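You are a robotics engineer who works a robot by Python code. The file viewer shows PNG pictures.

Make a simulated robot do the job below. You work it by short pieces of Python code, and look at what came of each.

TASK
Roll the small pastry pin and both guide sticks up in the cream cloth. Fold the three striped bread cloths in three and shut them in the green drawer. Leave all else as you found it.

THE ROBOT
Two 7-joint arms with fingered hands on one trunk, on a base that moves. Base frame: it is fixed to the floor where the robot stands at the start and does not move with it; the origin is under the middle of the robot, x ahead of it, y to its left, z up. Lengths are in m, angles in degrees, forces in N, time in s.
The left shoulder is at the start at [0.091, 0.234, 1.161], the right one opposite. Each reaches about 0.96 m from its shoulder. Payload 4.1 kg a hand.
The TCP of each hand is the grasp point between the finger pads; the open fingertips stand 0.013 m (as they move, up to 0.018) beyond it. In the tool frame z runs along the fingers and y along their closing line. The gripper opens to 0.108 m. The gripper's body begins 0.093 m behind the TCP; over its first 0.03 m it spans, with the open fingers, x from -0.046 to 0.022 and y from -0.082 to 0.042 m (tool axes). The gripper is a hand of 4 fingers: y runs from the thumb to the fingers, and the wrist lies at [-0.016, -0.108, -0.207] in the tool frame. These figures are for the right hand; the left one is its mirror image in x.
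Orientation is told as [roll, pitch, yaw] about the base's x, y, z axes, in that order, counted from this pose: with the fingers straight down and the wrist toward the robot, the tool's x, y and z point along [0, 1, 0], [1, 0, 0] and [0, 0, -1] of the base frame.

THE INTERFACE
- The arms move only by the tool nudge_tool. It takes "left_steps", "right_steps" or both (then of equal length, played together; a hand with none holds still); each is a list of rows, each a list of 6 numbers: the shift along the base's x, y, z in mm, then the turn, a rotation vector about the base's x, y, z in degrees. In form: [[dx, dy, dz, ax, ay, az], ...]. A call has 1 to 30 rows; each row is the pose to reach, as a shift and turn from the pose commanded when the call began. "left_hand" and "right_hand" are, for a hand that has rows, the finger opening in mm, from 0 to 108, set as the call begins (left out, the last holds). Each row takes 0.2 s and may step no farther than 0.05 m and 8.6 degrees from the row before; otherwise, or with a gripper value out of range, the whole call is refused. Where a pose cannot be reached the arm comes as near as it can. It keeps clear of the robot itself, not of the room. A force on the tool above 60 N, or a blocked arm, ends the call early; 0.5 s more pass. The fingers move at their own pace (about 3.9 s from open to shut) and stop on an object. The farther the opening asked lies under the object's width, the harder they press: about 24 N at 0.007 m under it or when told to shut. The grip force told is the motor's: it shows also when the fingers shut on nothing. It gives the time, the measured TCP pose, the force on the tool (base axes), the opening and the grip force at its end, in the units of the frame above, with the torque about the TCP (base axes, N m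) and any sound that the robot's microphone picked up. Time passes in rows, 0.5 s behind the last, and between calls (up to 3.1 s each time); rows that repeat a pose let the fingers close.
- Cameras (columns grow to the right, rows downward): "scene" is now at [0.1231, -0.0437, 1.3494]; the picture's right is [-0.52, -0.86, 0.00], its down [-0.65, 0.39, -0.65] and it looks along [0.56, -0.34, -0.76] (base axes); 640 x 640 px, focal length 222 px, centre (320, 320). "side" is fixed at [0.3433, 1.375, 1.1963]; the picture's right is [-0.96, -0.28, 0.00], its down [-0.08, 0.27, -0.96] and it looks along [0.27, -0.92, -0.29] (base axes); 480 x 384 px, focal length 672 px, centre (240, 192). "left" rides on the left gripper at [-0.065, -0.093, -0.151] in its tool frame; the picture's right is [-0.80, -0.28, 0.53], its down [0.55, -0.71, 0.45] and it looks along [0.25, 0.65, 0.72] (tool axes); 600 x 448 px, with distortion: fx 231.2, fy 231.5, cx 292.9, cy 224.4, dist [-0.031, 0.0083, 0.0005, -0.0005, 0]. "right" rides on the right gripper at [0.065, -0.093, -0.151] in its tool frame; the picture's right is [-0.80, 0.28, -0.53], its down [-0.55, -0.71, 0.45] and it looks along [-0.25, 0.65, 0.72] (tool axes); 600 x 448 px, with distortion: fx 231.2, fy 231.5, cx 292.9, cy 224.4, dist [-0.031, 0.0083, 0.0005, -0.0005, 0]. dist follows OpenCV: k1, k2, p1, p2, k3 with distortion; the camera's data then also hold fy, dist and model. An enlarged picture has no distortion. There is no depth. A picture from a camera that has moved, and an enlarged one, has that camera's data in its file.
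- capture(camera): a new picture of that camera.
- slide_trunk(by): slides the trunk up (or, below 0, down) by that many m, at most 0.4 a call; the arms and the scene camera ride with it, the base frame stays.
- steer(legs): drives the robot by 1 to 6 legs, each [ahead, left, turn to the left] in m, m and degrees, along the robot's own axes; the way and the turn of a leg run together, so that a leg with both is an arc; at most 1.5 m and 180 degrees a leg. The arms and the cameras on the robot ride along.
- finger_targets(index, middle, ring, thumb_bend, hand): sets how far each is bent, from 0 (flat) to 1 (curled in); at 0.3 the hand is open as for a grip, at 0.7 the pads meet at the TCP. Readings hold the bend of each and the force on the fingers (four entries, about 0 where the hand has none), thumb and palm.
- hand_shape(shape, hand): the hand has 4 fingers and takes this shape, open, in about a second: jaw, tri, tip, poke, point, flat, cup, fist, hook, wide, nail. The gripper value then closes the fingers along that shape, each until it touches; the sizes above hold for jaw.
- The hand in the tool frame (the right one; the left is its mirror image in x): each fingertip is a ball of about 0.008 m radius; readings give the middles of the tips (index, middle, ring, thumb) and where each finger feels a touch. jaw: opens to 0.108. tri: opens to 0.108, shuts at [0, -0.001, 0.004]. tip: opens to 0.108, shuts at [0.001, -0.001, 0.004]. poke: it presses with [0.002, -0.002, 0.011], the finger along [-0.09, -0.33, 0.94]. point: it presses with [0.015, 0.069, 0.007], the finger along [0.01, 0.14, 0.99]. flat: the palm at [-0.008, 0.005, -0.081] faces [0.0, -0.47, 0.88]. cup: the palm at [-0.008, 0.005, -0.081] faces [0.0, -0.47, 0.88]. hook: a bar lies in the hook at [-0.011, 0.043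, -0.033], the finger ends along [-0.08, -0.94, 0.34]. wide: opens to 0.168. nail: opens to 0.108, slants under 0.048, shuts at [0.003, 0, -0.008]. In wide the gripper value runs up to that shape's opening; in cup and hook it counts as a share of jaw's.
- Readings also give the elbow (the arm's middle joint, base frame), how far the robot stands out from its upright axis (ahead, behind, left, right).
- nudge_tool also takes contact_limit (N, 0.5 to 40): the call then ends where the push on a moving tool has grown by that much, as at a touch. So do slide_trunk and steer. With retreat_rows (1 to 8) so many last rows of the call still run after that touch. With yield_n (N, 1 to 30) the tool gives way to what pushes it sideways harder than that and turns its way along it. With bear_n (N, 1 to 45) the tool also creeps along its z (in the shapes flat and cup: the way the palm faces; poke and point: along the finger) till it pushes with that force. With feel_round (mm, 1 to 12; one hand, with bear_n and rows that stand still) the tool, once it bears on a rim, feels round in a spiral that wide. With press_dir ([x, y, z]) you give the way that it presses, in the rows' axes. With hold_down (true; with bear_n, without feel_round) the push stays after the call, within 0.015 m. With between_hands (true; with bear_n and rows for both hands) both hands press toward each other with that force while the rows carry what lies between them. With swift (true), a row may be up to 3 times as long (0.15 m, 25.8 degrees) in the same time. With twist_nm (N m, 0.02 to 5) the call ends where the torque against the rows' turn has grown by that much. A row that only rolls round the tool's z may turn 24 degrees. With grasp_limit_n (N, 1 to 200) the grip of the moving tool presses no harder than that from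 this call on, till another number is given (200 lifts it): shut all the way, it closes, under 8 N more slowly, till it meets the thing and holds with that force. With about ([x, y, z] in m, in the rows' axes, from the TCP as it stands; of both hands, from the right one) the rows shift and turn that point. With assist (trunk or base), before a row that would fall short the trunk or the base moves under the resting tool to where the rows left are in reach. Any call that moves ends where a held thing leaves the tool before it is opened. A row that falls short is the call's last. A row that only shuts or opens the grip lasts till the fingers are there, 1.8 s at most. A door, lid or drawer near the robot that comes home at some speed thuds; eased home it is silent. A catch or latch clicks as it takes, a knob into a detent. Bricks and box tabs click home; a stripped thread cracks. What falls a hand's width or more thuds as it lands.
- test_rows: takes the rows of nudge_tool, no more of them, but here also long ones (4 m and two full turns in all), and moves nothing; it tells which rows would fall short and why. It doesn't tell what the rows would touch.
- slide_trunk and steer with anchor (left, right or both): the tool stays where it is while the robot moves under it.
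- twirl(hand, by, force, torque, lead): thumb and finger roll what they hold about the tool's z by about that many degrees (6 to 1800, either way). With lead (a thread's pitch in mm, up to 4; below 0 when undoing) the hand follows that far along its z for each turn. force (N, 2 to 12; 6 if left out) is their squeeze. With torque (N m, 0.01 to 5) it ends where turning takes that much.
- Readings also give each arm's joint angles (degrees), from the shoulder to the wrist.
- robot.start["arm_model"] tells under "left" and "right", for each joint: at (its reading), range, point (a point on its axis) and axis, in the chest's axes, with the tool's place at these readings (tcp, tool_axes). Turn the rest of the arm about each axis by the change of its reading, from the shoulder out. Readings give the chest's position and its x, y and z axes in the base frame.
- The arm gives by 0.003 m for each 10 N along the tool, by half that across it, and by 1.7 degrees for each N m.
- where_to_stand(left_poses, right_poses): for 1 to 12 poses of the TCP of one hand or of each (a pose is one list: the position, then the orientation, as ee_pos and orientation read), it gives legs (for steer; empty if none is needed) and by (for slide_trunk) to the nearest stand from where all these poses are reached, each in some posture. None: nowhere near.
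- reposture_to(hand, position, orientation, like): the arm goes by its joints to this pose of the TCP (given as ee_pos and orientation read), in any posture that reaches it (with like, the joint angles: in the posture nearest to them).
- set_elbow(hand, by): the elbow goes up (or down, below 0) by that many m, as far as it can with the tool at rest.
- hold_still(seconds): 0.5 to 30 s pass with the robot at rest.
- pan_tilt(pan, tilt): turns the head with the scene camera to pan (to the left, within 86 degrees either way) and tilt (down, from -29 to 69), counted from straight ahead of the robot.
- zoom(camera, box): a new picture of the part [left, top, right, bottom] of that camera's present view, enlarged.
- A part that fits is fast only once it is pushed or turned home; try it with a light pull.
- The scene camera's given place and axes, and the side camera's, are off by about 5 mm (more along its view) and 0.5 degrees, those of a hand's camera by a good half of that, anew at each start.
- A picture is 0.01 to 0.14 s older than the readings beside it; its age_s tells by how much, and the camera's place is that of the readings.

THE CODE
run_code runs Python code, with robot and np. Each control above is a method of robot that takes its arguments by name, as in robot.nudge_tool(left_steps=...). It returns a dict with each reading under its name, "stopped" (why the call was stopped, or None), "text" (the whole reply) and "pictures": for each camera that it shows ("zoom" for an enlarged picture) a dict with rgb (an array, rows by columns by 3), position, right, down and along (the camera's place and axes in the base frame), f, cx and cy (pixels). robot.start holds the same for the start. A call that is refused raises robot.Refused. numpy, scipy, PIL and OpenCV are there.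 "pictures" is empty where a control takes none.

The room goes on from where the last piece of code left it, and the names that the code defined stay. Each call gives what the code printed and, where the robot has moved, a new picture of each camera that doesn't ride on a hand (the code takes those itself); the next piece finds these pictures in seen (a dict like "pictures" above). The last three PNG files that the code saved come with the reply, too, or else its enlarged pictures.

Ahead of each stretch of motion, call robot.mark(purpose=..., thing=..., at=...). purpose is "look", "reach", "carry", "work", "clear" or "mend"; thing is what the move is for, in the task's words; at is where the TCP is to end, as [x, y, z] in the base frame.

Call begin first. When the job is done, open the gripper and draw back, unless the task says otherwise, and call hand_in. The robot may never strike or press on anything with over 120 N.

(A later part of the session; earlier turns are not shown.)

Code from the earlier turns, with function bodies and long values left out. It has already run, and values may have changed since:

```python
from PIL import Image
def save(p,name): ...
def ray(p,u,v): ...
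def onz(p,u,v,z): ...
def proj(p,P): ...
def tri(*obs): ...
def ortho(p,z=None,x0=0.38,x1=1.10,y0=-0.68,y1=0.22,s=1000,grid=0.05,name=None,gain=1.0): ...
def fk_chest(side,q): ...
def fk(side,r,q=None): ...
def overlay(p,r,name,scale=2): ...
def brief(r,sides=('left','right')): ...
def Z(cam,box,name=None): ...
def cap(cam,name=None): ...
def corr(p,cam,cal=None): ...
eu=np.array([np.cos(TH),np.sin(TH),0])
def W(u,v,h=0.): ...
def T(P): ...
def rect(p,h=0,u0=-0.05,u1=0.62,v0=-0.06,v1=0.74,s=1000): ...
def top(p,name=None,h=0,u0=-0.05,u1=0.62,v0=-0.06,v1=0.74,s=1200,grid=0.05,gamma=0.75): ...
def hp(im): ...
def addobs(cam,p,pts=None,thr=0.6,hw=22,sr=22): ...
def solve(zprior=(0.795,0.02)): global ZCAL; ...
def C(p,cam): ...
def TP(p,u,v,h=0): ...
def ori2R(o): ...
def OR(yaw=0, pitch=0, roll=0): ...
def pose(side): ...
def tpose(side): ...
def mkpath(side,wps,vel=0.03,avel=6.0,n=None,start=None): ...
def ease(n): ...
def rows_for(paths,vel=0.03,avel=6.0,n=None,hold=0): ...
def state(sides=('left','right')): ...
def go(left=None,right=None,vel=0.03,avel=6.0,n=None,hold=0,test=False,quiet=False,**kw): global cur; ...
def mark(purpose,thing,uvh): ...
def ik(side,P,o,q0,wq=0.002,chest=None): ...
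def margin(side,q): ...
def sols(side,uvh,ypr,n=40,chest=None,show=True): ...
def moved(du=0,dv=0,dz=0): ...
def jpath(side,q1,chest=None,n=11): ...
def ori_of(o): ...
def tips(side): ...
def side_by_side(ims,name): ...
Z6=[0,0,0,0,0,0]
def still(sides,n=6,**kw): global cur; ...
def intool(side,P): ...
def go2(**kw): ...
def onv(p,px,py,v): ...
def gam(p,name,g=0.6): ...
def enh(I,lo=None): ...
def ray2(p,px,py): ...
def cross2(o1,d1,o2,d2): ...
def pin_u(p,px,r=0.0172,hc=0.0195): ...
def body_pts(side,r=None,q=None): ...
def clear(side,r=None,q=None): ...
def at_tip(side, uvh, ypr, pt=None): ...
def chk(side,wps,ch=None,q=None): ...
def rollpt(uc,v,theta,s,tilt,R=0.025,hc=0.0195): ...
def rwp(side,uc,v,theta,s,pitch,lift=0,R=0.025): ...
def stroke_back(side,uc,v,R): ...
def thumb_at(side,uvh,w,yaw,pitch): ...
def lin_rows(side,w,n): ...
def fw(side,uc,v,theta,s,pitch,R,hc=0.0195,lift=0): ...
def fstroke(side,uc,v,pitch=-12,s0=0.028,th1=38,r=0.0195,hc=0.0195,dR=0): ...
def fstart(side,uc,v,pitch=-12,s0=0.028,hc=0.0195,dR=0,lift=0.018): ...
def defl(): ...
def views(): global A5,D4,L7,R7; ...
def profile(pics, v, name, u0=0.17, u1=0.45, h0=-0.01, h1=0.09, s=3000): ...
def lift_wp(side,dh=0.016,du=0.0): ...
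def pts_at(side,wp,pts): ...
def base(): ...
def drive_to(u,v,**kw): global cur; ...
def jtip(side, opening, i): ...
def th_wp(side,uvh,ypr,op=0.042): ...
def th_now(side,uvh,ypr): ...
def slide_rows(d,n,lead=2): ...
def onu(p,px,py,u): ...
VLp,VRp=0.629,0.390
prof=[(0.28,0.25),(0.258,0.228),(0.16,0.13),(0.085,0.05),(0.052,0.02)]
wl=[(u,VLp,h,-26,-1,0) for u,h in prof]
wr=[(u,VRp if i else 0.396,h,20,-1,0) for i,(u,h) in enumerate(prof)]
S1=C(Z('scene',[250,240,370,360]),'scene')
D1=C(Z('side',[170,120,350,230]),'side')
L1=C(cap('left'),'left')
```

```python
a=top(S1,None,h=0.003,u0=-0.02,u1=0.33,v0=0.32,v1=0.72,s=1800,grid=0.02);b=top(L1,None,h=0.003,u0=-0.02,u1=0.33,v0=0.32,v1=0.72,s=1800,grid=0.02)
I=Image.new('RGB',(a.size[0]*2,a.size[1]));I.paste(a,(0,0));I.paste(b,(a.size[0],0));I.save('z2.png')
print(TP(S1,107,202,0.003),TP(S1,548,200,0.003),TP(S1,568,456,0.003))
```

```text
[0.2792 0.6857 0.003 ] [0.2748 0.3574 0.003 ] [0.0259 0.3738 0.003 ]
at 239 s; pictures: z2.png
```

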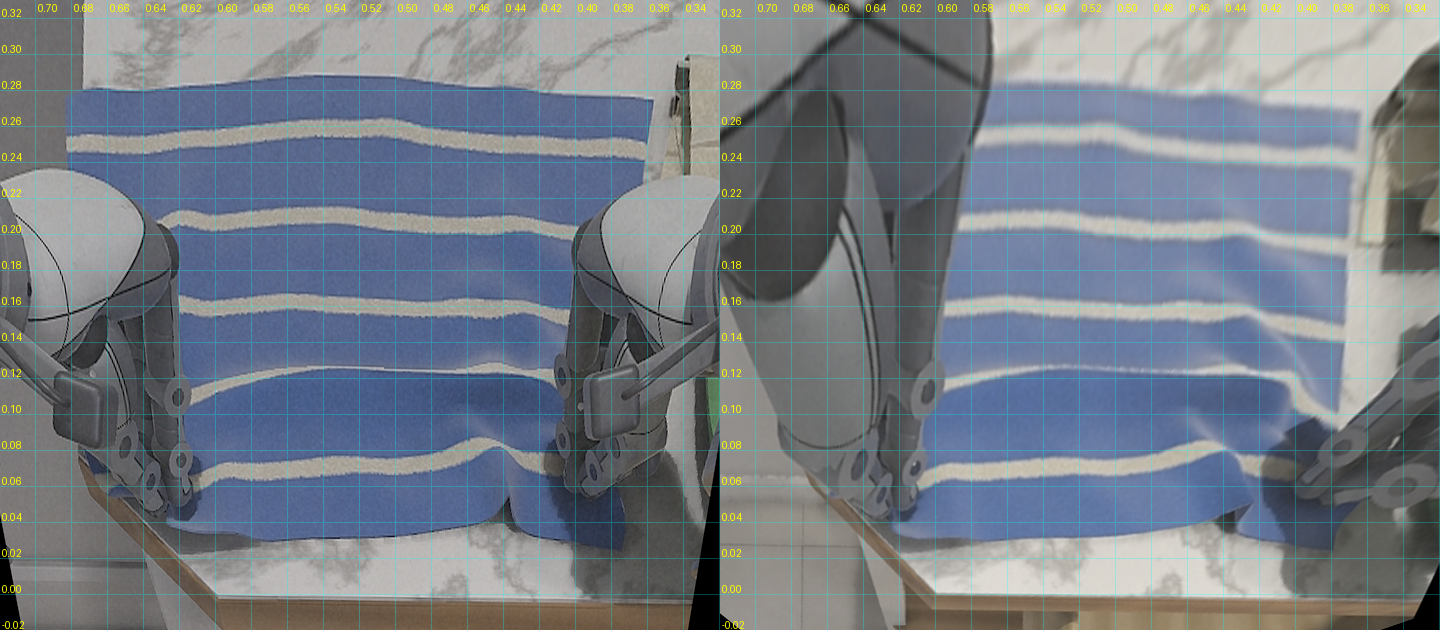

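```python
mark('clear','the spread blue striped cloth',(0.04,0.39,0.07))
cur=robot.nudge_tool(left_steps=[Z6],right_steps=[Z6],left_hand=36,right_hand=36);state()
wl=[(0.052,0.63,0.06,-30,0,0),(0.14,0.62,0.10,-55,0,0),(0.235,0.585,0.085,-70,-5,0)]
wr=[(0.045,0.39,0.065,25,0,0),(-0.03,0.43,0.075,55,0,0),(-0.10,0.49,0.03,85,0,0)]
chk('left',wl);chk('right',wr+[(-0.10,0.498,-0.052,88,0,0),(-0.16,0.498,-0.052,88,0,0),(0.055,0.576,0.014,80,0,0)])
print('wall',TP(S1,365,600,-0.04),TP(S1,358,600,-0.04),TP(S1,372,600,-0.04))
```

```text
t 239.7 stopped: None
  left uvh [0.0521 0.629  0.0205] ypr [-26.1  -0.9  -0. ] F [-0.1 -1.6 -0.4] w 0.0361 gf 0.1 ff [0.0, 0.0, 0.0, 0.1, 0.0, 0.0]
    q [50.1, 53.4, -65.0, 119.4, 36.1, -63.0, 55.4] elbow [-0.221  0.985  0.223]
  right uvh [0.0513 0.3906 0.0198] ypr [19.9 -1.1  0.4] F [-1.9 -0.3  0.6] w 0.0355 gf 0.1 ff [0.0, 0.0, 0.1, 0.1, 0.1, 0.0]
    q [48.3, 46.2, -62.0, 118.4, 31.4, -71.7, 60.1] elbow [-0.216  0.039  0.19 ]
[  0.052   0.63    0.06  -30.      0.      0.   ] err 0.00 [ 55.  56. -64. 121.  45. -63.  51.] m 23.0 elb [-0.21  0.99  0.25] left | wrist low [0.   0.68 0.24]
[  0.14   0.62   0.1  -55.     0.     0.  ] err 0.01 [ 63.  49. -56.  98.  76. -59.   3.] m 46.0 elb [-0.17  0.94  0.28] left | wrist low [-0.    0.67  0.26] | fore low [0.03 0.68 0.26] | cam low [0.01 0.66 0.23]
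[  0.235   0.585   0.085 -70.     -5.      0.   ] err 0.01 [ 70.  31. -48.  59.  92. -64. -38.] m 51.0 elb [-0.11  0.83  0.27] left | wrist low [0.23 0.69 0.24] | fore low [0.07 0.7  0.25] | cam low [0.11 0.67 0.21]
[ 0.045  0.39   0.065 25.     0.     0.   ] err 0.00 [ 53.  49. -60. 121.  40. -72.  55.] m 23.0 elb [-0.2   0.03  0.22] right | wrist low [-0.01  0.31  0.24] | fore low [-0.01  0.27  0.24]
[-3.0e-02  4.3e-01  7.5e-02  5.5e+01  0.0e+00  0.0e+00] err 0.00 [ 54.  53. -62. 130.  54. -62.  32.] m 14.0 elb [-0.21  0.02  0.24] right | wrist low [-0.    0.31  0.26] | fore low [0.   0.33 0.26]
[-1.0e-01  4.9e-01  3.0e-02  8.5e+01  0.0e+00  0.0e+00] err 0.00 [ 56.  47. -68. 129.  65. -56.   6.] m 15.0 elb [-0.19  0.05  0.23] right | wrist low [0.02 0.38 0.2 ] | fore low [-0.02  0.38  0.19]
[-1.00e-01  4.98e-01 -5.20e-02  8.80e+01  0.00e+00  0.00e+00] err 0.00 [ 51.  42. -74. 121.  60. -51.  -2.] m 23.0 elb [-0.2   0.07  0.18] right | wrist low [0.02 0.38 0.11] | fore low [-0.01  0.38  0.1 ]
[-1.60e-01  4.98e-01 -5.20e-02  8.80e+01  0.00e+00  0.00e+00] err 0.00 [ 45.  43. -75. 130.  50. -55.   5.] m 14.0 elb [-0.22  0.06  0.16] right
[5.50e-02 5.76e-01 1.40e-02 8.00e+01 0.00e+00 0.00e+00] err 0.01 [ 63.  27. -64.  94.  73. -57.  -8.] m 50.0 elb [-0.13  0.18  0.22] right | wrist low [0.15 0.43 0.17] | fore low [-0.02  0.3   0.16] | cam low [-0.01  0.47  0.14]
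wall [-0.0466  0.4978 -0.04  ] [-0.0465  0.5019 -0.04  ] [-0.0467  0.4937 -0.04  ]
at 240 s; pictures: scene, side
```

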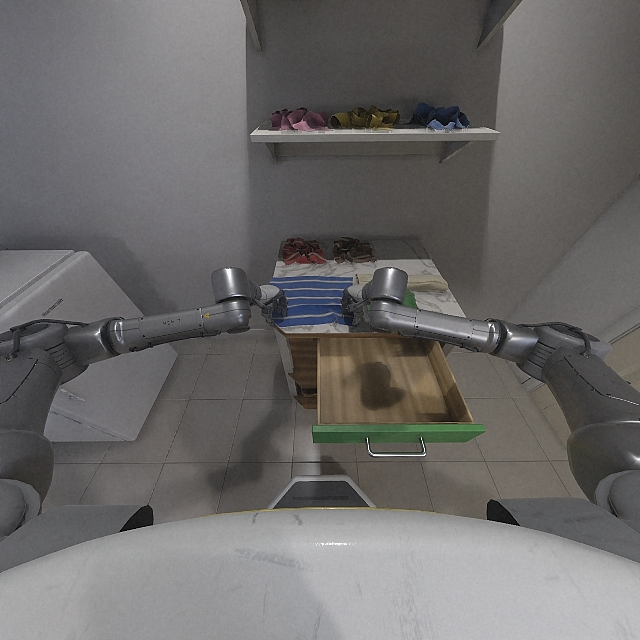

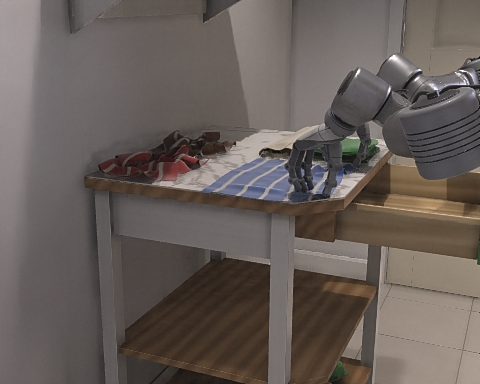

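```python
mark('reach','the green drawer, to draw it a little farther',(-0.10,0.498,-0.05))
go2(left=wl,right=[(0.045,0.39,0.065,25,0,0),(-0.04,0.44,0.07,60,0,0),(-0.10,0.496,0.01,88,0,0),(-0.10,0.498,-0.018,90,0,0)],vel=0.03,avel=7)
S1=C(Z('scene',[250,240,370,400]),'scene');gam(S1,'z1.png');R1=C(Z('right',[150,150,370,315]),'right');gam(R1,'z2.png');L1=C(cap('left'),'left');gam(L1,'z3.png');print(tips('right'))
```

```text
t 242.8 stopped: None
  left uvh [0.2358 0.5848 0.0847] ypr [-69.9  -5.   -0.1] F [-0.1 -1.5 -0.9] w 0.0361 gf 0.2 ff [0.1, 0.1, 0.1, 0.0, 0.1, 0.1]
    q [72.6, 34.3, -56.9, 60.9, 99.5, -59.3, -38.0] elbow [-0.115  0.841  0.295]
  right uvh [-0.0999  0.4972 -0.018 ] ypr [89.8 -0.  -0.2] F [-0.5 -2.9  0.4] w 0.0357 gf 0.1 ff [0.0, 0.0, 0.1, 0.0, 0.0, 0.1]
    q [55.2, 44.2, -73.5, 124.9, 63.8, -51.9, -0.7] elbow [-0.187  0.061  0.211]
  >> ["left joints allow a turn about the tool's z of: [20.0, -150.0]", "right joints allow a turn about the tool's z of: [100.0, -200.0]"]
[[-0.1079  0.5222 -0.0232]
 [-0.0906  0.5231 -0.0219]
 [-0.071   0.5225 -0.0174]
 [-0.0976  0.4709 -0.0205]]
at 243 s; pictures: scene, side, z1.png, z2.png, z3.png
```

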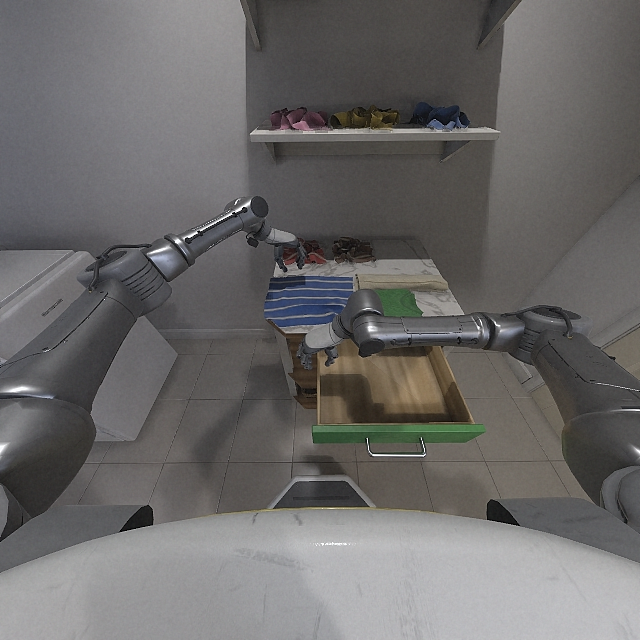

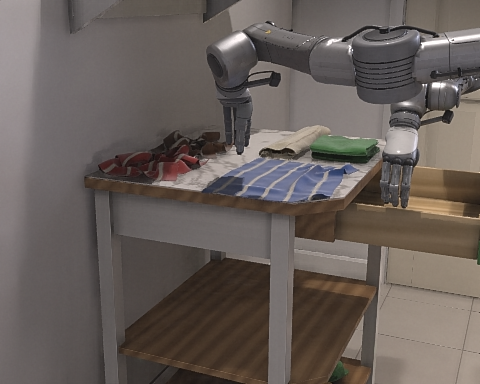

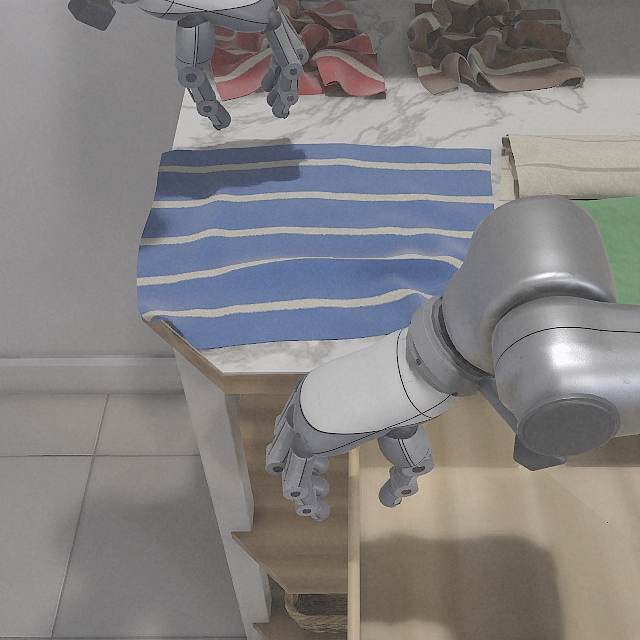

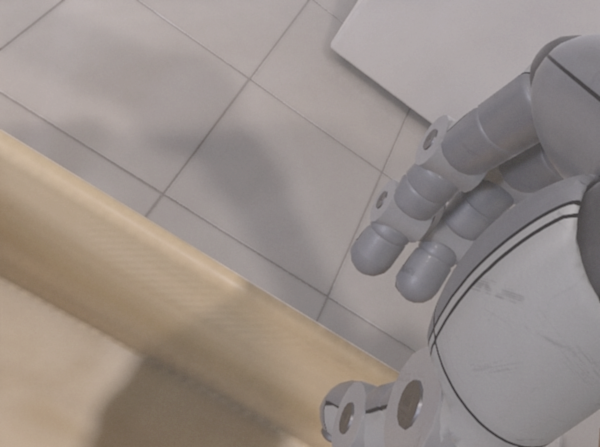

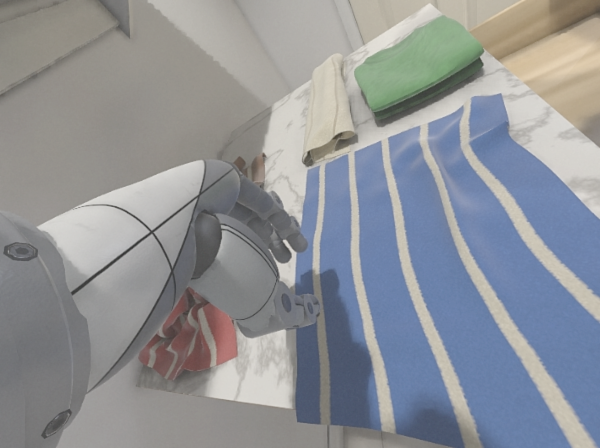

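```python
go2(right=[(-0.10,0.498,-0.053,90,0,0)],vel=0.02)
still(['right'],n=1,right_hand=0,grasp_limit_n=25)
p,e=tpose('right')
mark('work','draw the green drawer a little farther',(-0.155,0.498,-0.053))
go2(right=[(p[0]-0.056,p[1],p[2])],vel=0.01,contact_limit=22)
S1=C(Z('scene',[290,310,500,490]),'scene');gam(S1,'z1.png');print(tips('right'))
```

```text
t 243.7 stopped: None
  right uvh [-0.0998  0.4981 -0.0526] ypr [90.2  0.   0. ] F [-0.6  0.6  0.7] w 0.0357 gf 0.2 ff [0.0, 0.1, 0.1, 0.1, 0.0, 0.1]
    q [52.7, 42.6, -75.4, 121.6, 61.8, -49.9, -3.3] elbow [-0.193  0.065  0.192]
  >> ["right joints allow a turn about the tool's z of: [120.0, -200.0]"]
t 246.0 stopped: None
  right uvh [-0.1     0.4987 -0.053 ] ypr [90.4  0.   0. ] F [-0.5  0.9  1. ] w 0.0038 gf 24.3 ff [13.3, 8.2, 4.3, 0.2, 21.8, 0.0]
    q [52.8, 42.5, -75.4, 121.5, 62.0, -49.9, -3.5] elbow [-0.194  0.066  0.192]
t 248.8 stopped: None
  right uvh [-0.1511  0.4992 -0.0523] ypr [90.2  0.  -0.3] F [14.9  5.8 -1.6] w 0.0021 gf 24.0 ff [11.2, 8.5, 5.3, 0.1, 19.4, 0.0]
    q [48.2, 43.1, -76.4, 129.6, 52.1, -53.2, 3.8] elbow [-0.214  0.056  0.17 ]
  >> ["right joints allow a turn about the tool's z of: [120.0, -250.0]"]
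[[-0.1613  0.5084 -0.0562]
 [-0.1425  0.5085 -0.0566]
 [-0.124   0.5085 -0.053 ]
 [-0.1518  0.4895 -0.0548]]
at 249 s; pictures: scene, side, z1.png
```

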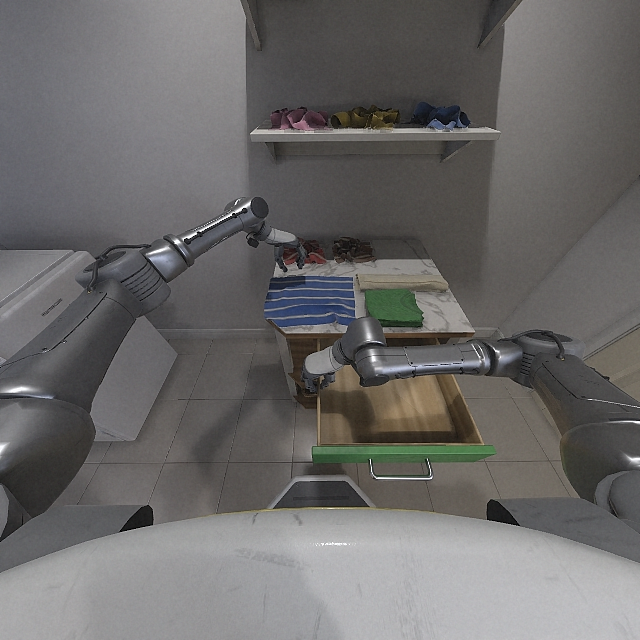

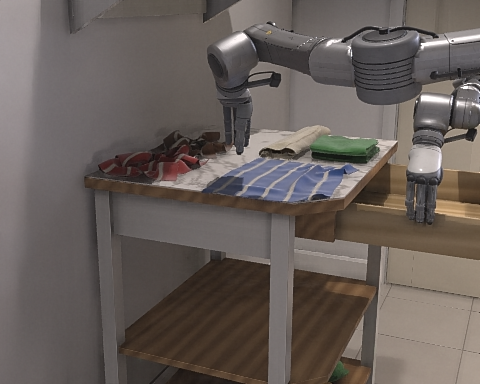

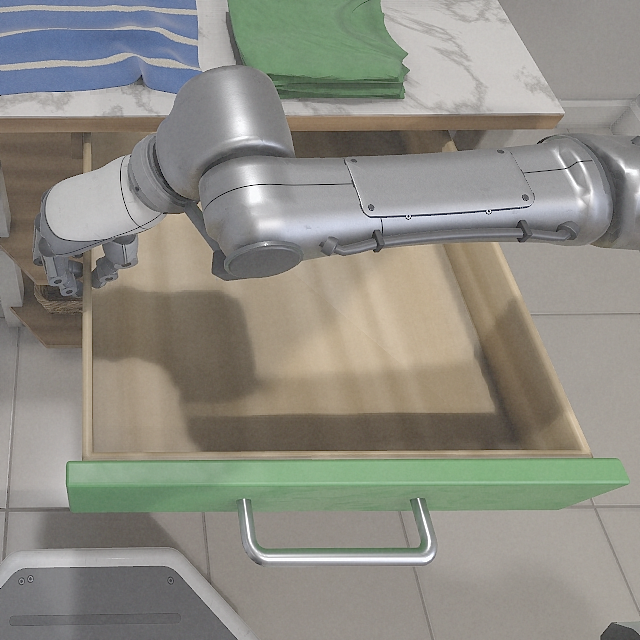

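```python
print('inner front',TP(S1,95,452,-0.04),TP(S1,582,450,-0.04),'handle',TP(S1,340,562,-0.082))
S2=C(Z('scene',[255,255,370,345]),'scene');L1=C(cap('left'),'left')
a=top(S2,None,h=0.003,u0=-0.02,u1=0.33,v0=0.32,v1=0.72,s=1800,grid=0.02);b=top(L1,None,h=0.003,u0=-0.02,u1=0.33,v0=0.32,v1=0.72,s=1800,grid=0.02)
I=Image.new('RGB',(a.size[0]*2,a.size[1]));I.paste(a,(0,0));I.paste(b,(a.size[0],0));I.save('z2.png')
D1=C(Z('side',[190,140,350,220]),'side');gam(D1,'z3.png')
```

```text
inner front [-0.3013  0.4947 -0.04  ] [-0.3064  0.1144 -0.04  ] handle [-0.3703  0.3092 -0.082 ]
at 249 s; pictures: z2.png, z3.png
```

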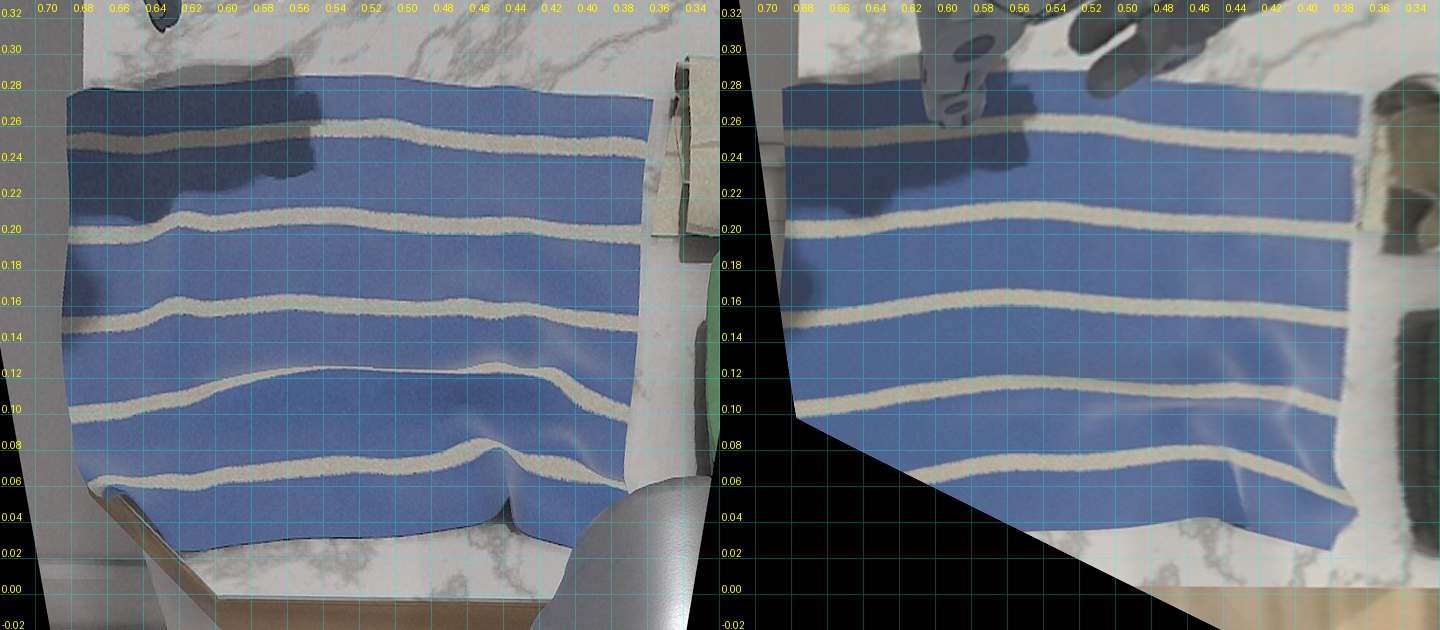

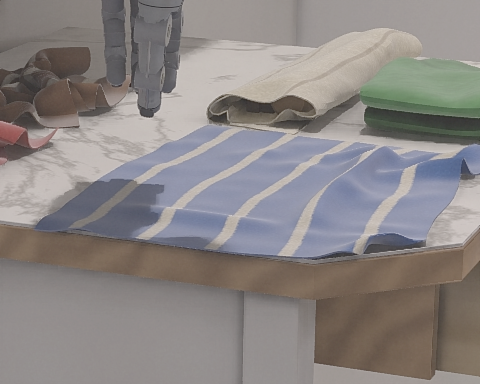

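```python
mark('reach','fold line of the blue striped cloth',(0.063,0.58,0.014))
cur=robot.nudge_tool(right_steps=[Z6],right_hand=36);state(['right'])
p,e=tpose('right')
wr=[(p[0]+0.003,p[1],-0.005,90,0,0),(-0.07,0.53,0.06,88,0,0),(0.05,0.578,0.055,85,-1.5,0),(0.063,0.580,0.024,85,-1.5,0)]
wl=[(0.25,0.583,0.05,-76,-2,0),(0.252,0.582,0.024,-78,-1.5,0)]
chk('left',wl);chk('right',wr)
go2(left=wl,right=wr,vel=0.03)
print(tips('left'),tips('right'))
S2=C(Z('scene',[255,240,370,345]),'scene');gam(S2,'z1.png');D1=C(Z('side',[190,120,350,220]),'side');gam(D1,'z3.png')
```

```text
t 251.6 stopped: None
  right uvh [-0.1506  0.4992 -0.0522] ypr [90.1  0.  -0.3] F [ 3.6 -1.2  0.1] w 0.0338 gf 0.0 ff [0.1, 0.1, 0.0, 0.0, 0.1, 0.0]
    q [48.4, 43.0, -76.4, 129.2, 52.5, -53.1, 3.6] elbow [-0.213  0.056  0.172]
[ 2.50e-01  5.83e-01  5.00e-02 -7.60e+01 -2.00e+00  0.00e+00] err 0.01 [ 76.  23. -54.  36. 101. -67. -57.] m 34.0 elb [-0.1   0.76  0.29] left | wrist low [0.23 0.69 0.2 ] | fore low [0.11 0.69 0.24] | cam low [0.14 0.68 0.18]
[ 2.52e-01  5.82e-01  2.40e-02 -7.80e+01 -1.50e+00  0.00e+00] err 0.27 [ 78.  15. -45.  21.  95. -70. -68.] m 19.0 elb [-0.1   0.72  0.29] left | wrist low [0.23 0.68 0.18] | fore low [0.22 0.64 0.22] | cam low [0.14 0.68 0.15]
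[-1.48e-01  4.99e-01 -5.00e-03  9.00e+01  0.00e+00  0.00e+00] err 0.00 [ 53.  45. -74. 133.  58. -55.   6.] m 11.0 elb [-0.2   0.05  0.2 ] right | wrist low [-0.02  0.37  0.17] | fore low [-0.02  0.37  0.21]
[-7.0e-02  5.3e-01  6.0e-02  8.8e+01  0.0e+00  0.0e+00] err 0.00 [ 63.  41. -67. 123.  72. -57.   2.] m 21.0 elb [-0.15  0.09  0.25] right | wrist low [0.01 0.42 0.22] | fore low [-0.02  0.37  0.21]
[ 5.00e-02  5.78e-01  5.50e-02  8.50e+01 -1.50e+00  0.00e+00] err 0.00 [ 68.  30. -65.  96.  82. -56. -12.] m 48.0 elb [-0.12  0.17  0.25] right | wrist low [0.15 0.43 0.2 ] | fore low [0.13 0.44 0.2 ] | cam low [-0.01  0.47  0.18]
[ 6.3e-02  5.8e-01  2.4e-02  8.5e+01 -1.5e+00  0.0e+00] err 0.00 [ 67.  28. -66.  91.  82. -54. -16.] m 51.0 elb [-0.12  0.18  0.24] right | wrist low [0.16 0.43 0.16] | fore low [0.12 0.45 0.17] | cam low [0.01 0.47 0.15]
Traceback (most recent call last):
  File "code122", line 7, in <module>
    go2(left=wl,right=wr,vel=0.03)
    ~~~^^^^^^^^^^^^^^^^^^^^^^^^^^^
  File "code23", line 5, in go2
    if 'fall short' in r['text']: raise RuntimeError(r['text'])
                                  ^^^^^^^^^^^^^^^^^^^^^^^^^^^^^
RuntimeError: left hand would fall short: row 11, 12 (row 11: the arm is stretched; short by 0.005 m and 0.0 degrees; the last pose is in reach with the trunk moved by -0.05 m; with assist the robot looks for a place from which the rows are in reach)
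left fingertips at the last pose, as now bent (base frame): [[0.748, -0.011, 0.82], [0.766, -0.01, 0.819], [0.785, -0.008, 0.824], [0.753, 0.042, 0.82]]
right fingertips at the last pose, as now bent (base frame): [[0.557, 0.058, 0.819], [0.575, 0.055, 0.819], [0.593, 0.051, 0.823], [0.558, 0.005, 0.819]]
at 252 s; pictures: scene, side
```

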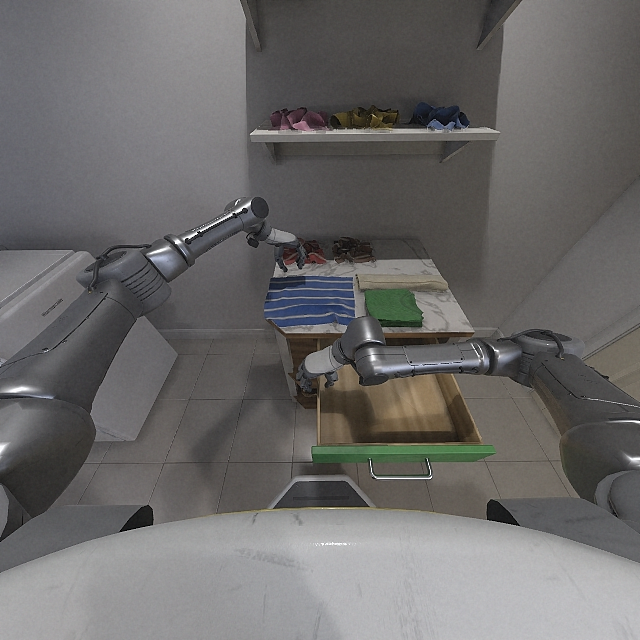

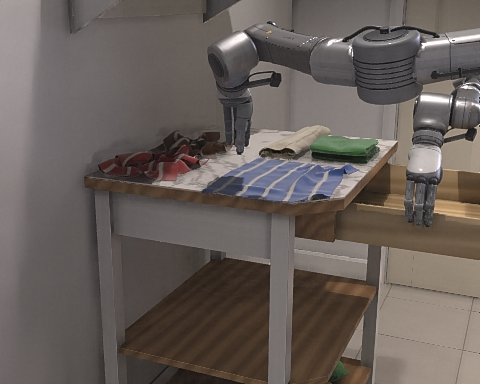

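```python
wl=[(0.246,0.583,0.05,-64,-2,0),(0.249,0.582,0.022,-62,-1.5,0)]
wr[-1]=(0.063,0.580,0.022,85,-1.5,0)
chk('left',wl+[(0.249,0.582,0.010,-62,-1.5,0)])
go2(left=wl,right=wr,vel=0.03)
print(tips('left'),tips('right'))
S2=C(Z('scene',[255,240,370,345]),'scene');gam(S2,'z1.png');D1=C(Z('side',[190,120,350,220]),'side');gam(D1,'z3.png')
```

```text
[ 2.46e-01  5.83e-01  5.00e-02 -6.40e+01 -2.00e+00  0.00e+00] err 0.00 [ 73.  31. -60.  56.  95. -56. -33.] m 54.0 elb [-0.11  0.82  0.28] left | wrist low [0.21 0.69 0.2 ] | fore low [0.12 0.67 0.23] | cam low [0.12 0.65 0.18]
[ 2.49e-01  5.82e-01  2.20e-02 -6.20e+01 -1.50e+00  0.00e+00] err 0.00 [ 71.  29. -61.  53.  94. -54. -33.] m 51.0 elb [-0.11  0.81  0.27] left | wrist low [0.21 0.69 0.18] | fore low [0.17 0.63 0.2 ] | cam low [0.12 0.64 0.15]
[ 2.49e-01  5.82e-01  1.00e-02 -6.20e+01 -1.50e+00  0.00e+00] err 0.00 [ 71.  28. -61.  52.  94. -53. -34.] m 50.0 elb [-0.11  0.81  0.26] left | wrist low [0.21 0.69 0.16] | fore low [0.17 0.63 0.19] | cam low [0.12 0.64 0.14]
t 255.0 stopped: None
  left uvh [0.2485 0.5829 0.0223] ypr [-62.3  -1.4   0. ] F [-0.3 -1.   0.2] w 0.0361 gf 0.2 ff [0.1, 0.0, 0.0, 0.0, 0.0, 0.1]
    q [70.7, 29.7, -60.4, 55.7, 92.6, -54.1, -31.6] elbow [-0.114  0.816  0.269]
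  right uvh [0.0581 0.5792 0.0218] ypr [85.  -1.4  0.3] F [-0.  -2.   0.2] w 0.034 gf 0.1 ff [0.0, 0.0, 0.1, 0.0, 0.0, 0.1]
    q [67.4, 28.6, -67.3, 92.4, 81.3, -53.5, -14.3] elbow [-0.125  0.174  0.243]
  >> ["left joints allow a turn about the tool's z of: [10.0, -60.0]", "right joints allow a turn about the tool's z of: [140.0, -70.0]"]
[[0.2525 0.5565 0.0191]
 [0.2688 0.5636 0.018 ]
 [0.2858 0.5728 0.0231]
 [0.2383 0.6072 0.0192]] [[0.0514 0.6063 0.0171]
 [0.0698 0.6044 0.0181]
 [0.0882 0.6028 0.0223]
 [0.0572 0.5544 0.0187]]
at 255 s; pictures: scene, side, z1.png, z3.png
```

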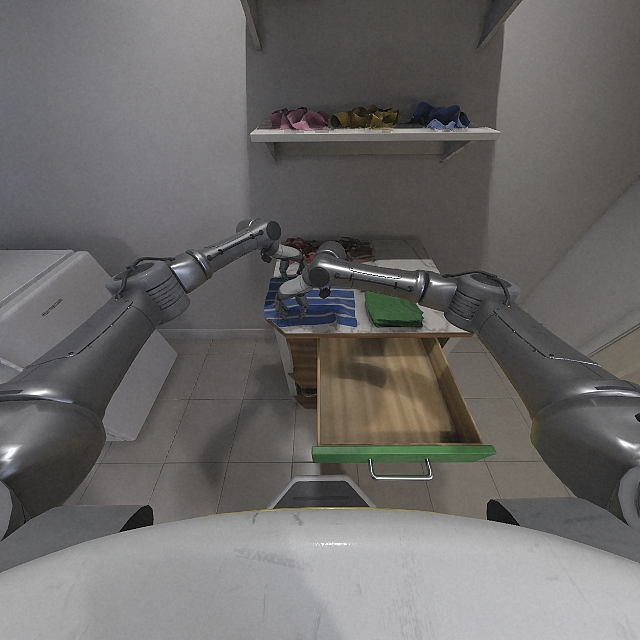

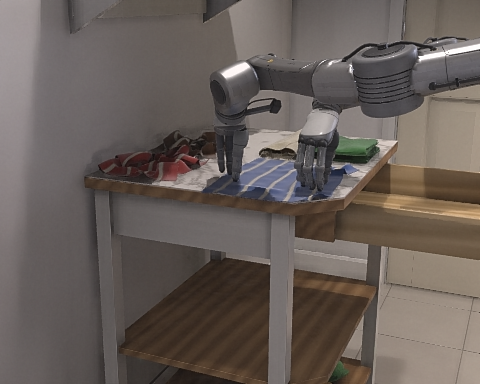

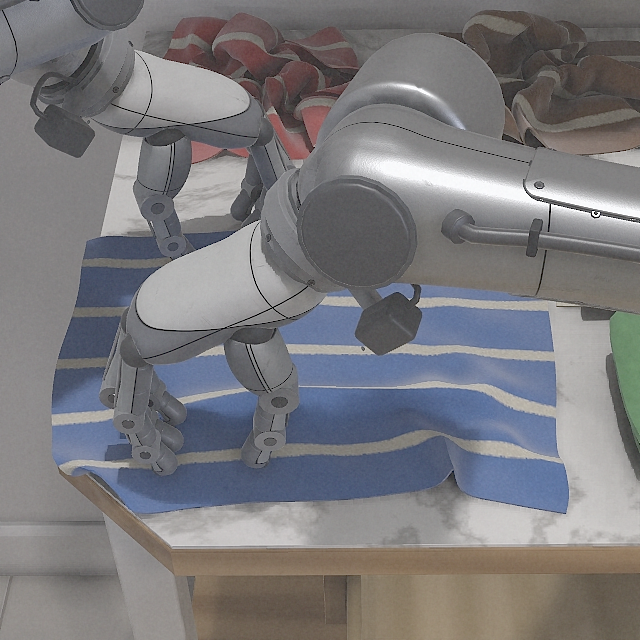

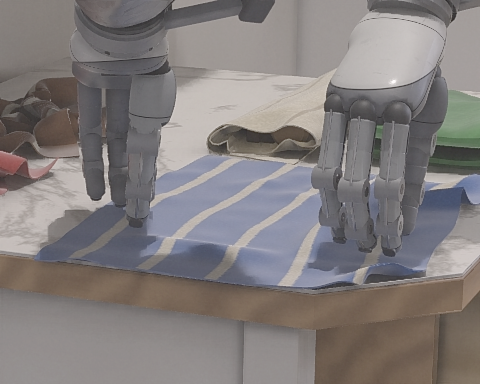

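```python
def pinch_both(wl,wr):
    global cur
    cur=robot.nudge_tool(left_steps=lin_rows('left',wl,2)+[lin_rows('left',wl,2)[-1]]*3,right_steps=lin_rows('right',wr,2)+[lin_rows('right',wr,2)[-1]]*3,bear_n=8);state()
    still(['left','right'],n=8,bear_n=8,left_hand=0,right_hand=0,grasp_limit_n=20)
pinch_both((0.249,0.582,0.0155,-62,-1.5,0),(0.061,0.580,0.0155,85,-1.5,0))
print(tips('left'),tips('right'))
mark('work','lift the blue striped cloth by its fold line',(-0.12,0.52,0.27))
pl,_=tpose('left');pr,_=tpose('right')
go2(left=[(pl[0],pl[1]-0.003,0.045),(pl[0],pl[1]-0.015,0.08)],right=[(pr[0]-0.001,pr[1]-0.003,0.045),(pr[0]-0.002,pr[1]-0.015,0.08)],vel=0.015)
S2=C(Z('scene',[255,230,370,345]),'scene');gam(S2,'z1.png');D1=C(Z('side',[190,100,350,220]),'side');gam(D1,'z3.png')
```

```text
t 256.5 stopped: None
  left uvh [0.2491 0.5814 0.0144] ypr [-61.9  -1.2   0.2] F [-0.   0.4  9. ] w 0.0344 gf 0.1 ff [0.0, 0.0, 0.1, 0.1, 1.6, 0.0]
    q [70.4, 28.3, -60.3, 53.6, 92.2, -53.8, -32.5] elbow [-0.113  0.808  0.265]
  right uvh [0.0602 0.581  0.0152] ypr [85.  -1.3 -0.1] F [-4.2 -1.   9.3] w 0.0351 gf 0.0 ff [0.1, 0.0, 0.0, 0.1, 0.0, 0.0]
    q [67.1, 27.7, -67.5, 90.9, 81.1, -53.2, -15.4] elbow [-0.124  0.18   0.239]
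t 260.4 stopped: None
  left uvh [0.2491 0.5816 0.0125] ypr [-61.9  -1.7   0.2] F [-0.4 -0.6  7.9] w 0.0 gf 20.0 ff [0.1, 0.0, 0.1, 0.0, 0.0, 0.0]
    q [70.0, 28.5, -60.0, 54.0, 92.2, -53.4, -32.6] elbow [-0.114  0.81   0.263]
  right uvh [0.061  0.5803 0.0143] ypr [85.1 -1.7  0. ] F [-0.  -3.8  7.8] w 0.0 gf 19.7 ff [0.0, 0.0, 0.1, 0.1, 0.1, 0.0]
    q [66.8, 27.8, -67.3, 90.8, 81.2, -52.9, -15.8] elbow [-0.125  0.178  0.237]
[[0.2391 0.576  0.0077]
 [0.2571 0.5863 0.0089]
 [0.274  0.5942 0.0117]
 [0.2459 0.5833 0.0104]] [[0.0491 0.5825 0.0102]
 [0.0709 0.5777 0.0119]
 [0.0875 0.5776 0.0133]
 [0.0593 0.5791 0.0107]]
t 262.3 stopped: None
  left uvh [0.2489 0.5666 0.0756] ypr [-61.9  -1.6  -0.1] F [-0.5 -2.2 -1.5] w 0.0 gf 3.5 ff [0.0, 0.0, 0.0, 0.1, 0.0, 0.1]
    q [73.7, 30.9, -59.0, 59.6, 91.1, -57.2, -25.8] elbow [-0.109  0.818  0.293]
  right uvh [0.0588 0.5649 0.075 ] ypr [85.  -1.7  0.1] F [-1.   1.4 -2.6] w 0.0 gf 2.6 ff [0.0, 0.0, 0.2, 0.0, 0.1, 0.1]
    q [69.9, 32.1, -63.9, 96.5, 84.2, -57.1, -12.7] elbow [-0.121  0.158  0.269]
  >> ["left joints allow a turn about the tool's z of: [10.0, -60.0]", "right joints allow a turn about the tool's z of: [140.0, -70.0]"]
at 262 s; pictures: scene, side, z1.png, z3.png
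```

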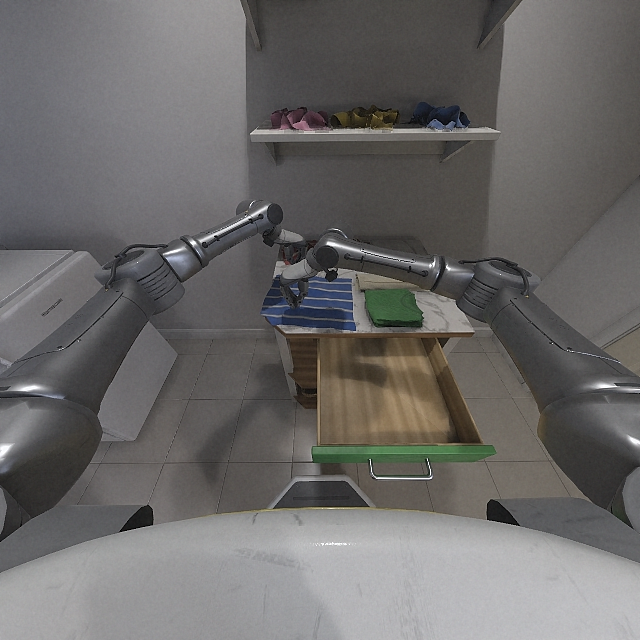

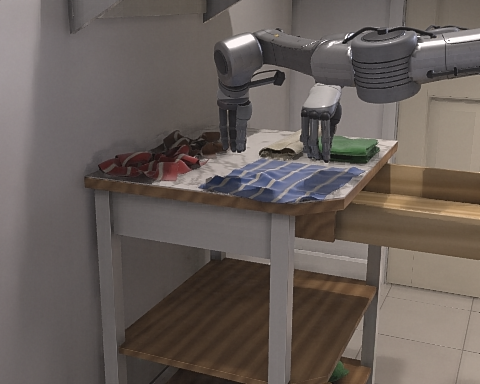

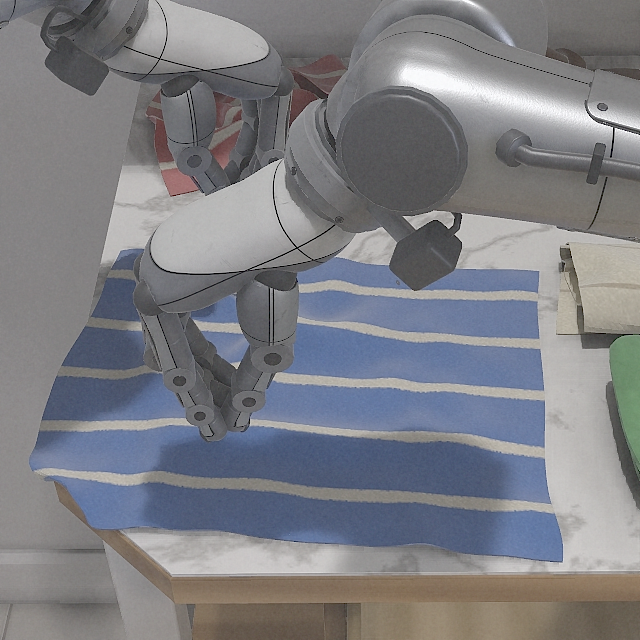

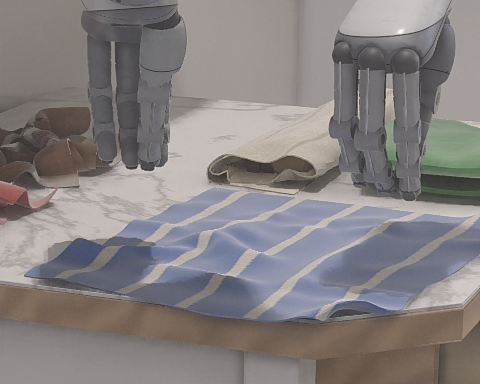

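```python
L1=C(cap('left'),'left');R1=C(cap('right'),'right')
ims=[top(p,None,h=0.003,u0=-0.02,u1=0.33,v0=0.32,v1=0.72,s=1600,grid=0.02) for p in(S2,L1,R1)]
I=Image.new('RGB',(ims[0].size[0]*3,ims[0].size[1]))
for i,a in enumerate(ims): I.paste(a,(i*a.size[0],0))
I.save('z2.png');gam(L1,'z1.png');gam(R1,'z3.png')
print(cur['left_fingertips'],cur['right_fingertips'])
for dz in(0,-0.05,-0.08):
    chk('left',[(0.245,0.585,0.012,-85,-2,0)],moved(0,0,dz))
```

```text
[[-0.01, 0.0057, 0.0043], [0.0095, 0.0011, 0.0031], [0.028, 0.0041, 0.0005], [-0.0014, -0.0038, 0.0025]] [[0.0089, 0.0059, 0.0056], [-0.0096, 0.0017, 0.0031], [-0.0273, 0.0048, 0.0007], [0.0016, -0.0042, 0.0031]]
[ 2.45e-01  5.85e-01  1.20e-02 -8.50e+01 -2.00e+00  0.00e+00] err 0.80 [ 76.  15. -41.  21.  92. -74. -75.] m 19.0 elb [-0.1   0.72  0.29] left | wrist low [0.23 0.69 0.17] | fore low [0.22 0.64 0.21] | cam low [0.14 0.69 0.14]
[ 2.45e-01  5.85e-01  1.20e-02 -8.50e+01 -2.00e+00  0.00e+00] err 0.26 [ 80.  17. -42.  22.  95. -77. -72.] m 20.0 elb [-0.09  0.72  0.26] left | wrist low [0.24 0.69 0.17] | fore low [0.07 0.69 0.2 ] | cam low [0.15 0.69 0.14]
[ 2.45e-01  5.85e-01  1.20e-02 -8.50e+01 -2.00e+00  0.00e+00] err 0.07 [ 82.  19. -46.  25.  99. -79. -69.] m 23.0 elb [-0.09  0.73  0.25] left | wrist low [0.24 0.69 0.17] | fore low [0.07 0.7  0.19] | cam low [0.15 0.69 0.14]
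at 262 s; pictures: z2.png, z1.png, z3.png
```

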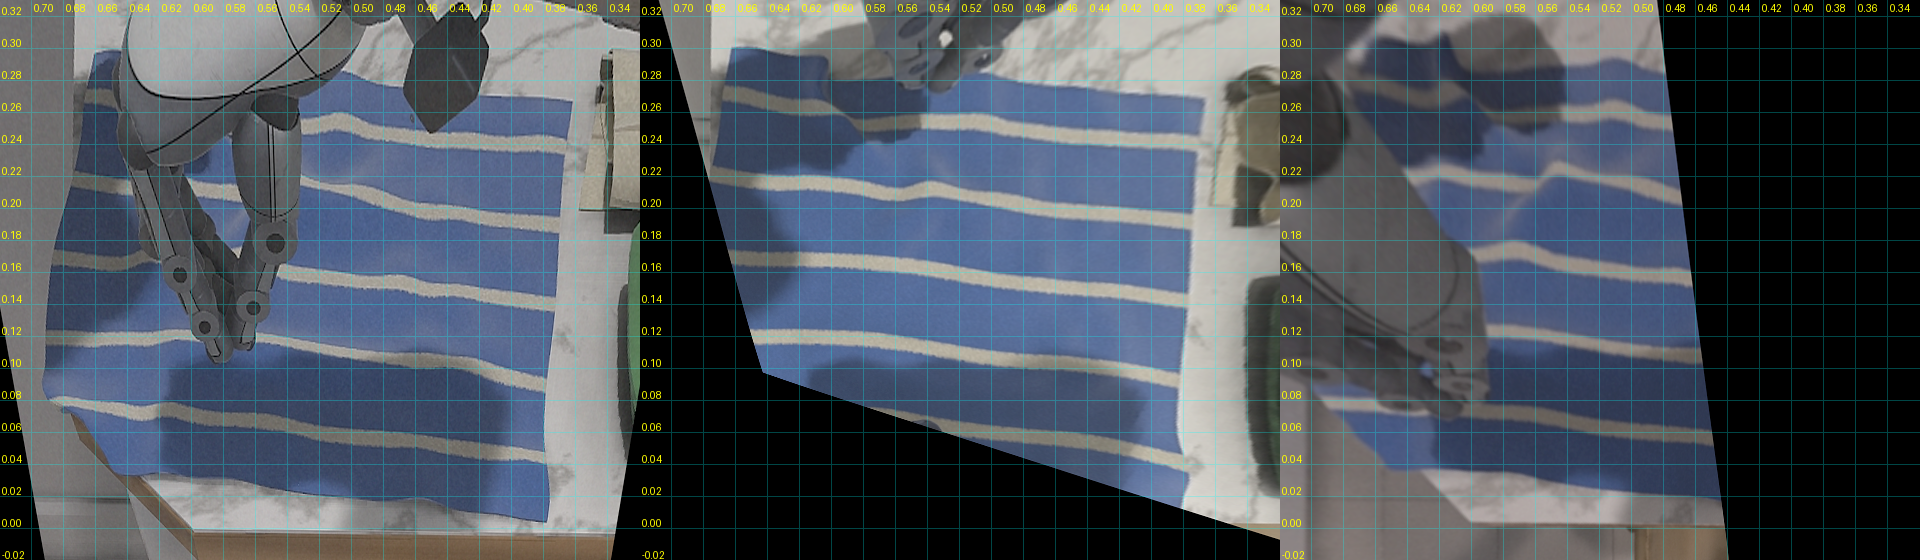

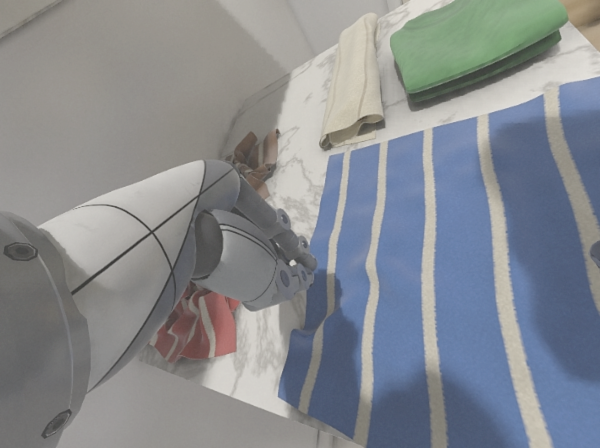

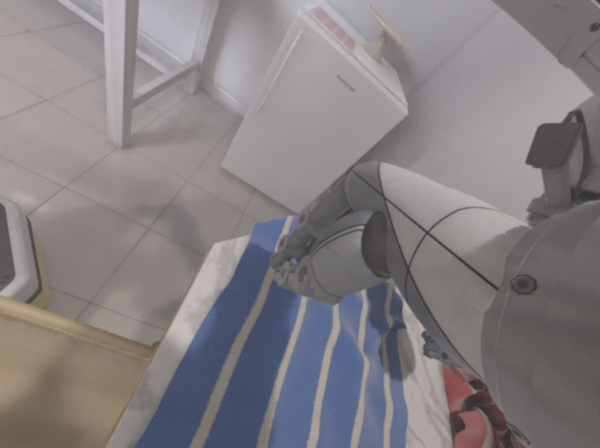

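```python
bu,bv,_=base()
ch=moved(-0.515-bu,0.59-bv,0)
chk('left',[(0.249,0.567,0.075,-62,-1.5,0),(0.248,0.577,0.012,-93,-1.5,0)],ch);chk('right',[(0.059,0.565,0.075,85,-1.5,0),(0.066,0.597,0.012,84,-1.5,0)],ch)
ch=moved(-0.515-bu,0.59-bv,-0.04)
chk('left',[(0.249,0.567,0.075,-62,-1.5,0),(0.248,0.577,0.012,-93,-1.5,0)],ch)
Sc=C(seen['scene'],'scene');print('scene cam',T(np.array(Sc['position'])), 'chest edge ray at drawer height',TP(Sc,320,509,-0.03),TP(Sc,420,514,-0.03),TP(Sc,480,522,-0.03))
```

```text
[  0.249   0.567   0.075 -62.     -1.5     0.   ] err 0.00 [ 73.  28. -63.  73.  80. -54.  -7.] m 51.0 elb [-0.05  0.9   0.28] left | wrist low [0.26 0.69 0.23] | fore low [0.12 0.68 0.23] | cam low [0.15 0.65 0.2 ]
[ 2.48e-01  5.77e-01  1.20e-02 -9.30e+01 -1.50e+00  0.00e+00] err 0.02 [ 74.  14. -50.  38.  96. -72. -65.] m 36.0 elb [-0.05  0.8   0.26] left | wrist low [0.31 0.7  0.15] | fore low [0.19 0.67 0.2 ] | cam low [0.17 0.7  0.14]
[ 5.90e-02  5.65e-01  7.50e-02  8.50e+01 -1.50e+00  0.00e+00] err 0.00 [ 63.  46. -62. 113.  85. -56. -12.] m 31.0 elb [-0.11  0.16  0.27] right | wrist low [0.16 0.42 0.22] | fore low [0.   0.29 0.22] | cam low [0.   0.45 0.2 ]
[ 6.60e-02  5.97e-01  1.20e-02  8.40e+01 -1.50e+00  0.00e+00] err 0.00 [ 60.  40. -66. 107.  77. -53. -11.] m 37.0 elb [-0.11  0.19  0.23] right | wrist low [0.17 0.45 0.16] | fore low [0.14 0.45 0.16] | cam low [0.01 0.49 0.14]
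[  0.249   0.567   0.075 -62.     -1.5     0.   ] err 0.00 [ 76.  30. -62.  74.  82. -57.  -6.] m 53.0 elb [-0.05  0.9   0.26] left | wrist low [0.26 0.69 0.23] | fore low [0.12 0.68 0.23] | cam low [0.15 0.65 0.2 ]
[ 2.48e-01  5.77e-01  1.20e-02 -9.30e+01 -1.50e+00  0.00e+00] err 0.01 [ 76.  17. -51.  44.  98. -73. -60.] m 40.0 elb [-0.05  0.82  0.24] left | wrist low [0.31 0.69 0.15] | fore low [0.19 0.67 0.2 ] | cam low [0.17 0.7  0.14]
scene cam [-0.43128841  0.49728152  0.54989187] chest edge ray at drawer height [-0.4209  0.4991 -0.03  ] [-0.4316  0.3026 -0.03  ] [-0.4451  0.1906 -0.03  ]
at 262 s; pictures: none, as the robot has not moved
```

```python
mark('mend','pinch the fold line of the blue striped cloth again',(0.066,0.597,0.014))
drive_to(-0.518,0.59,anchor='both')
wl=[(0.248,0.575,0.05,-88,-1.5,0),(0.248,0.577,0.022,-93,-1.5,0)];wr=[(0.065,0.593,0.05,84,-1.5,0),(0.066,0.597,0.022,84,-1.5,0)]
go2(left=wl,right=wr,vel=0.012,avel=4,left_hand=62,right_hand=62,hold=2)
print(tips('left'),tips('right'));clear('left')
S2=C(Z('scene',[270,240,400,360]),'scene');gam(S2,'z1.png');D1=C(Z('side',[190,100,350,220]),'side');gam(D1,'z3.png')
```

```text
leg [np.float64(0.0479), np.float64(0.092), 0] base (np.float64(-0.5191), np.float64(0.5909), -0.2) stopped None
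t 265.6 stopped: None
  left uvh [0.248  0.5657 0.0758] ypr [-61.8  -1.6   0. ] F [-0.7  0.3  0.7] w 0.0 gf 2.7 ff [0.0, 0.1, 0.0, 0.0, 0.0, 0.1]
    q [73.8, 28.9, -64.3, 73.1, 81.5, -53.0, -6.9] elbow [-0.059  0.897  0.287]
  right uvh [0.0582 0.5645 0.0751] ypr [85.1 -1.7  0.1] F [-1.2 -0.3 -0.8] w 0.0 gf 3.3 ff [0.1, 0.0, 0.1, 0.1, 0.0, 0.1]
    q [63.9, 46.5, -62.3, 112.8, 84.9, -56.2, -11.5] elbow [-0.116  0.153  0.271]
t 269.4 stopped: None
  left uvh [0.2484 0.5774 0.022 ] ypr [-93.2  -1.6  -0.1] F [-0.5 -1.3 -0.5] w 0.0611 gf 0.0 ff [0.1, 0.1, 0.1, 0.0, 0.0, 0.0]
    q [75.8, 15.4, -54.0, 38.6, 101.1, -71.4, -65.0] elbow [-0.054  0.807  0.279]
  right uvh [0.0661 0.597  0.0218] ypr [84.1 -1.8 -0.1] F [-1.9 -2.7  0.9] w 0.063 gf 0.0 ff [0.0, 0.0, 0.1, 0.0, 0.0, 0.2]
    q [61.3, 40.1, -65.8, 107.4, 77.9, -53.2, -10.6] elbow [-0.109  0.185  0.237]
  >> ["left joints allow a turn about the tool's z of: [0.0, -90.0]", "right joints allow a turn about the tool's z of: [110.0, -90.0]"]
[[0.2385 0.5395 0.019 ]
 [0.2567 0.5377 0.0193]
 [0.2747 0.5369 0.0233]
 [0.2541 0.6159 0.0176]] [[0.062  0.6373 0.0175]
 [0.0802 0.6348 0.0192]
 [0.0974 0.6336 0.0227]
 [0.0661 0.5578 0.0179]]
left | wrist low [0.3  0.7  0.16] | fore low [0.19 0.67 0.22] | cam low [0.21 0.7  0.15]
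at 269 s; pictures: scene, side, z1.png, z3.png
```

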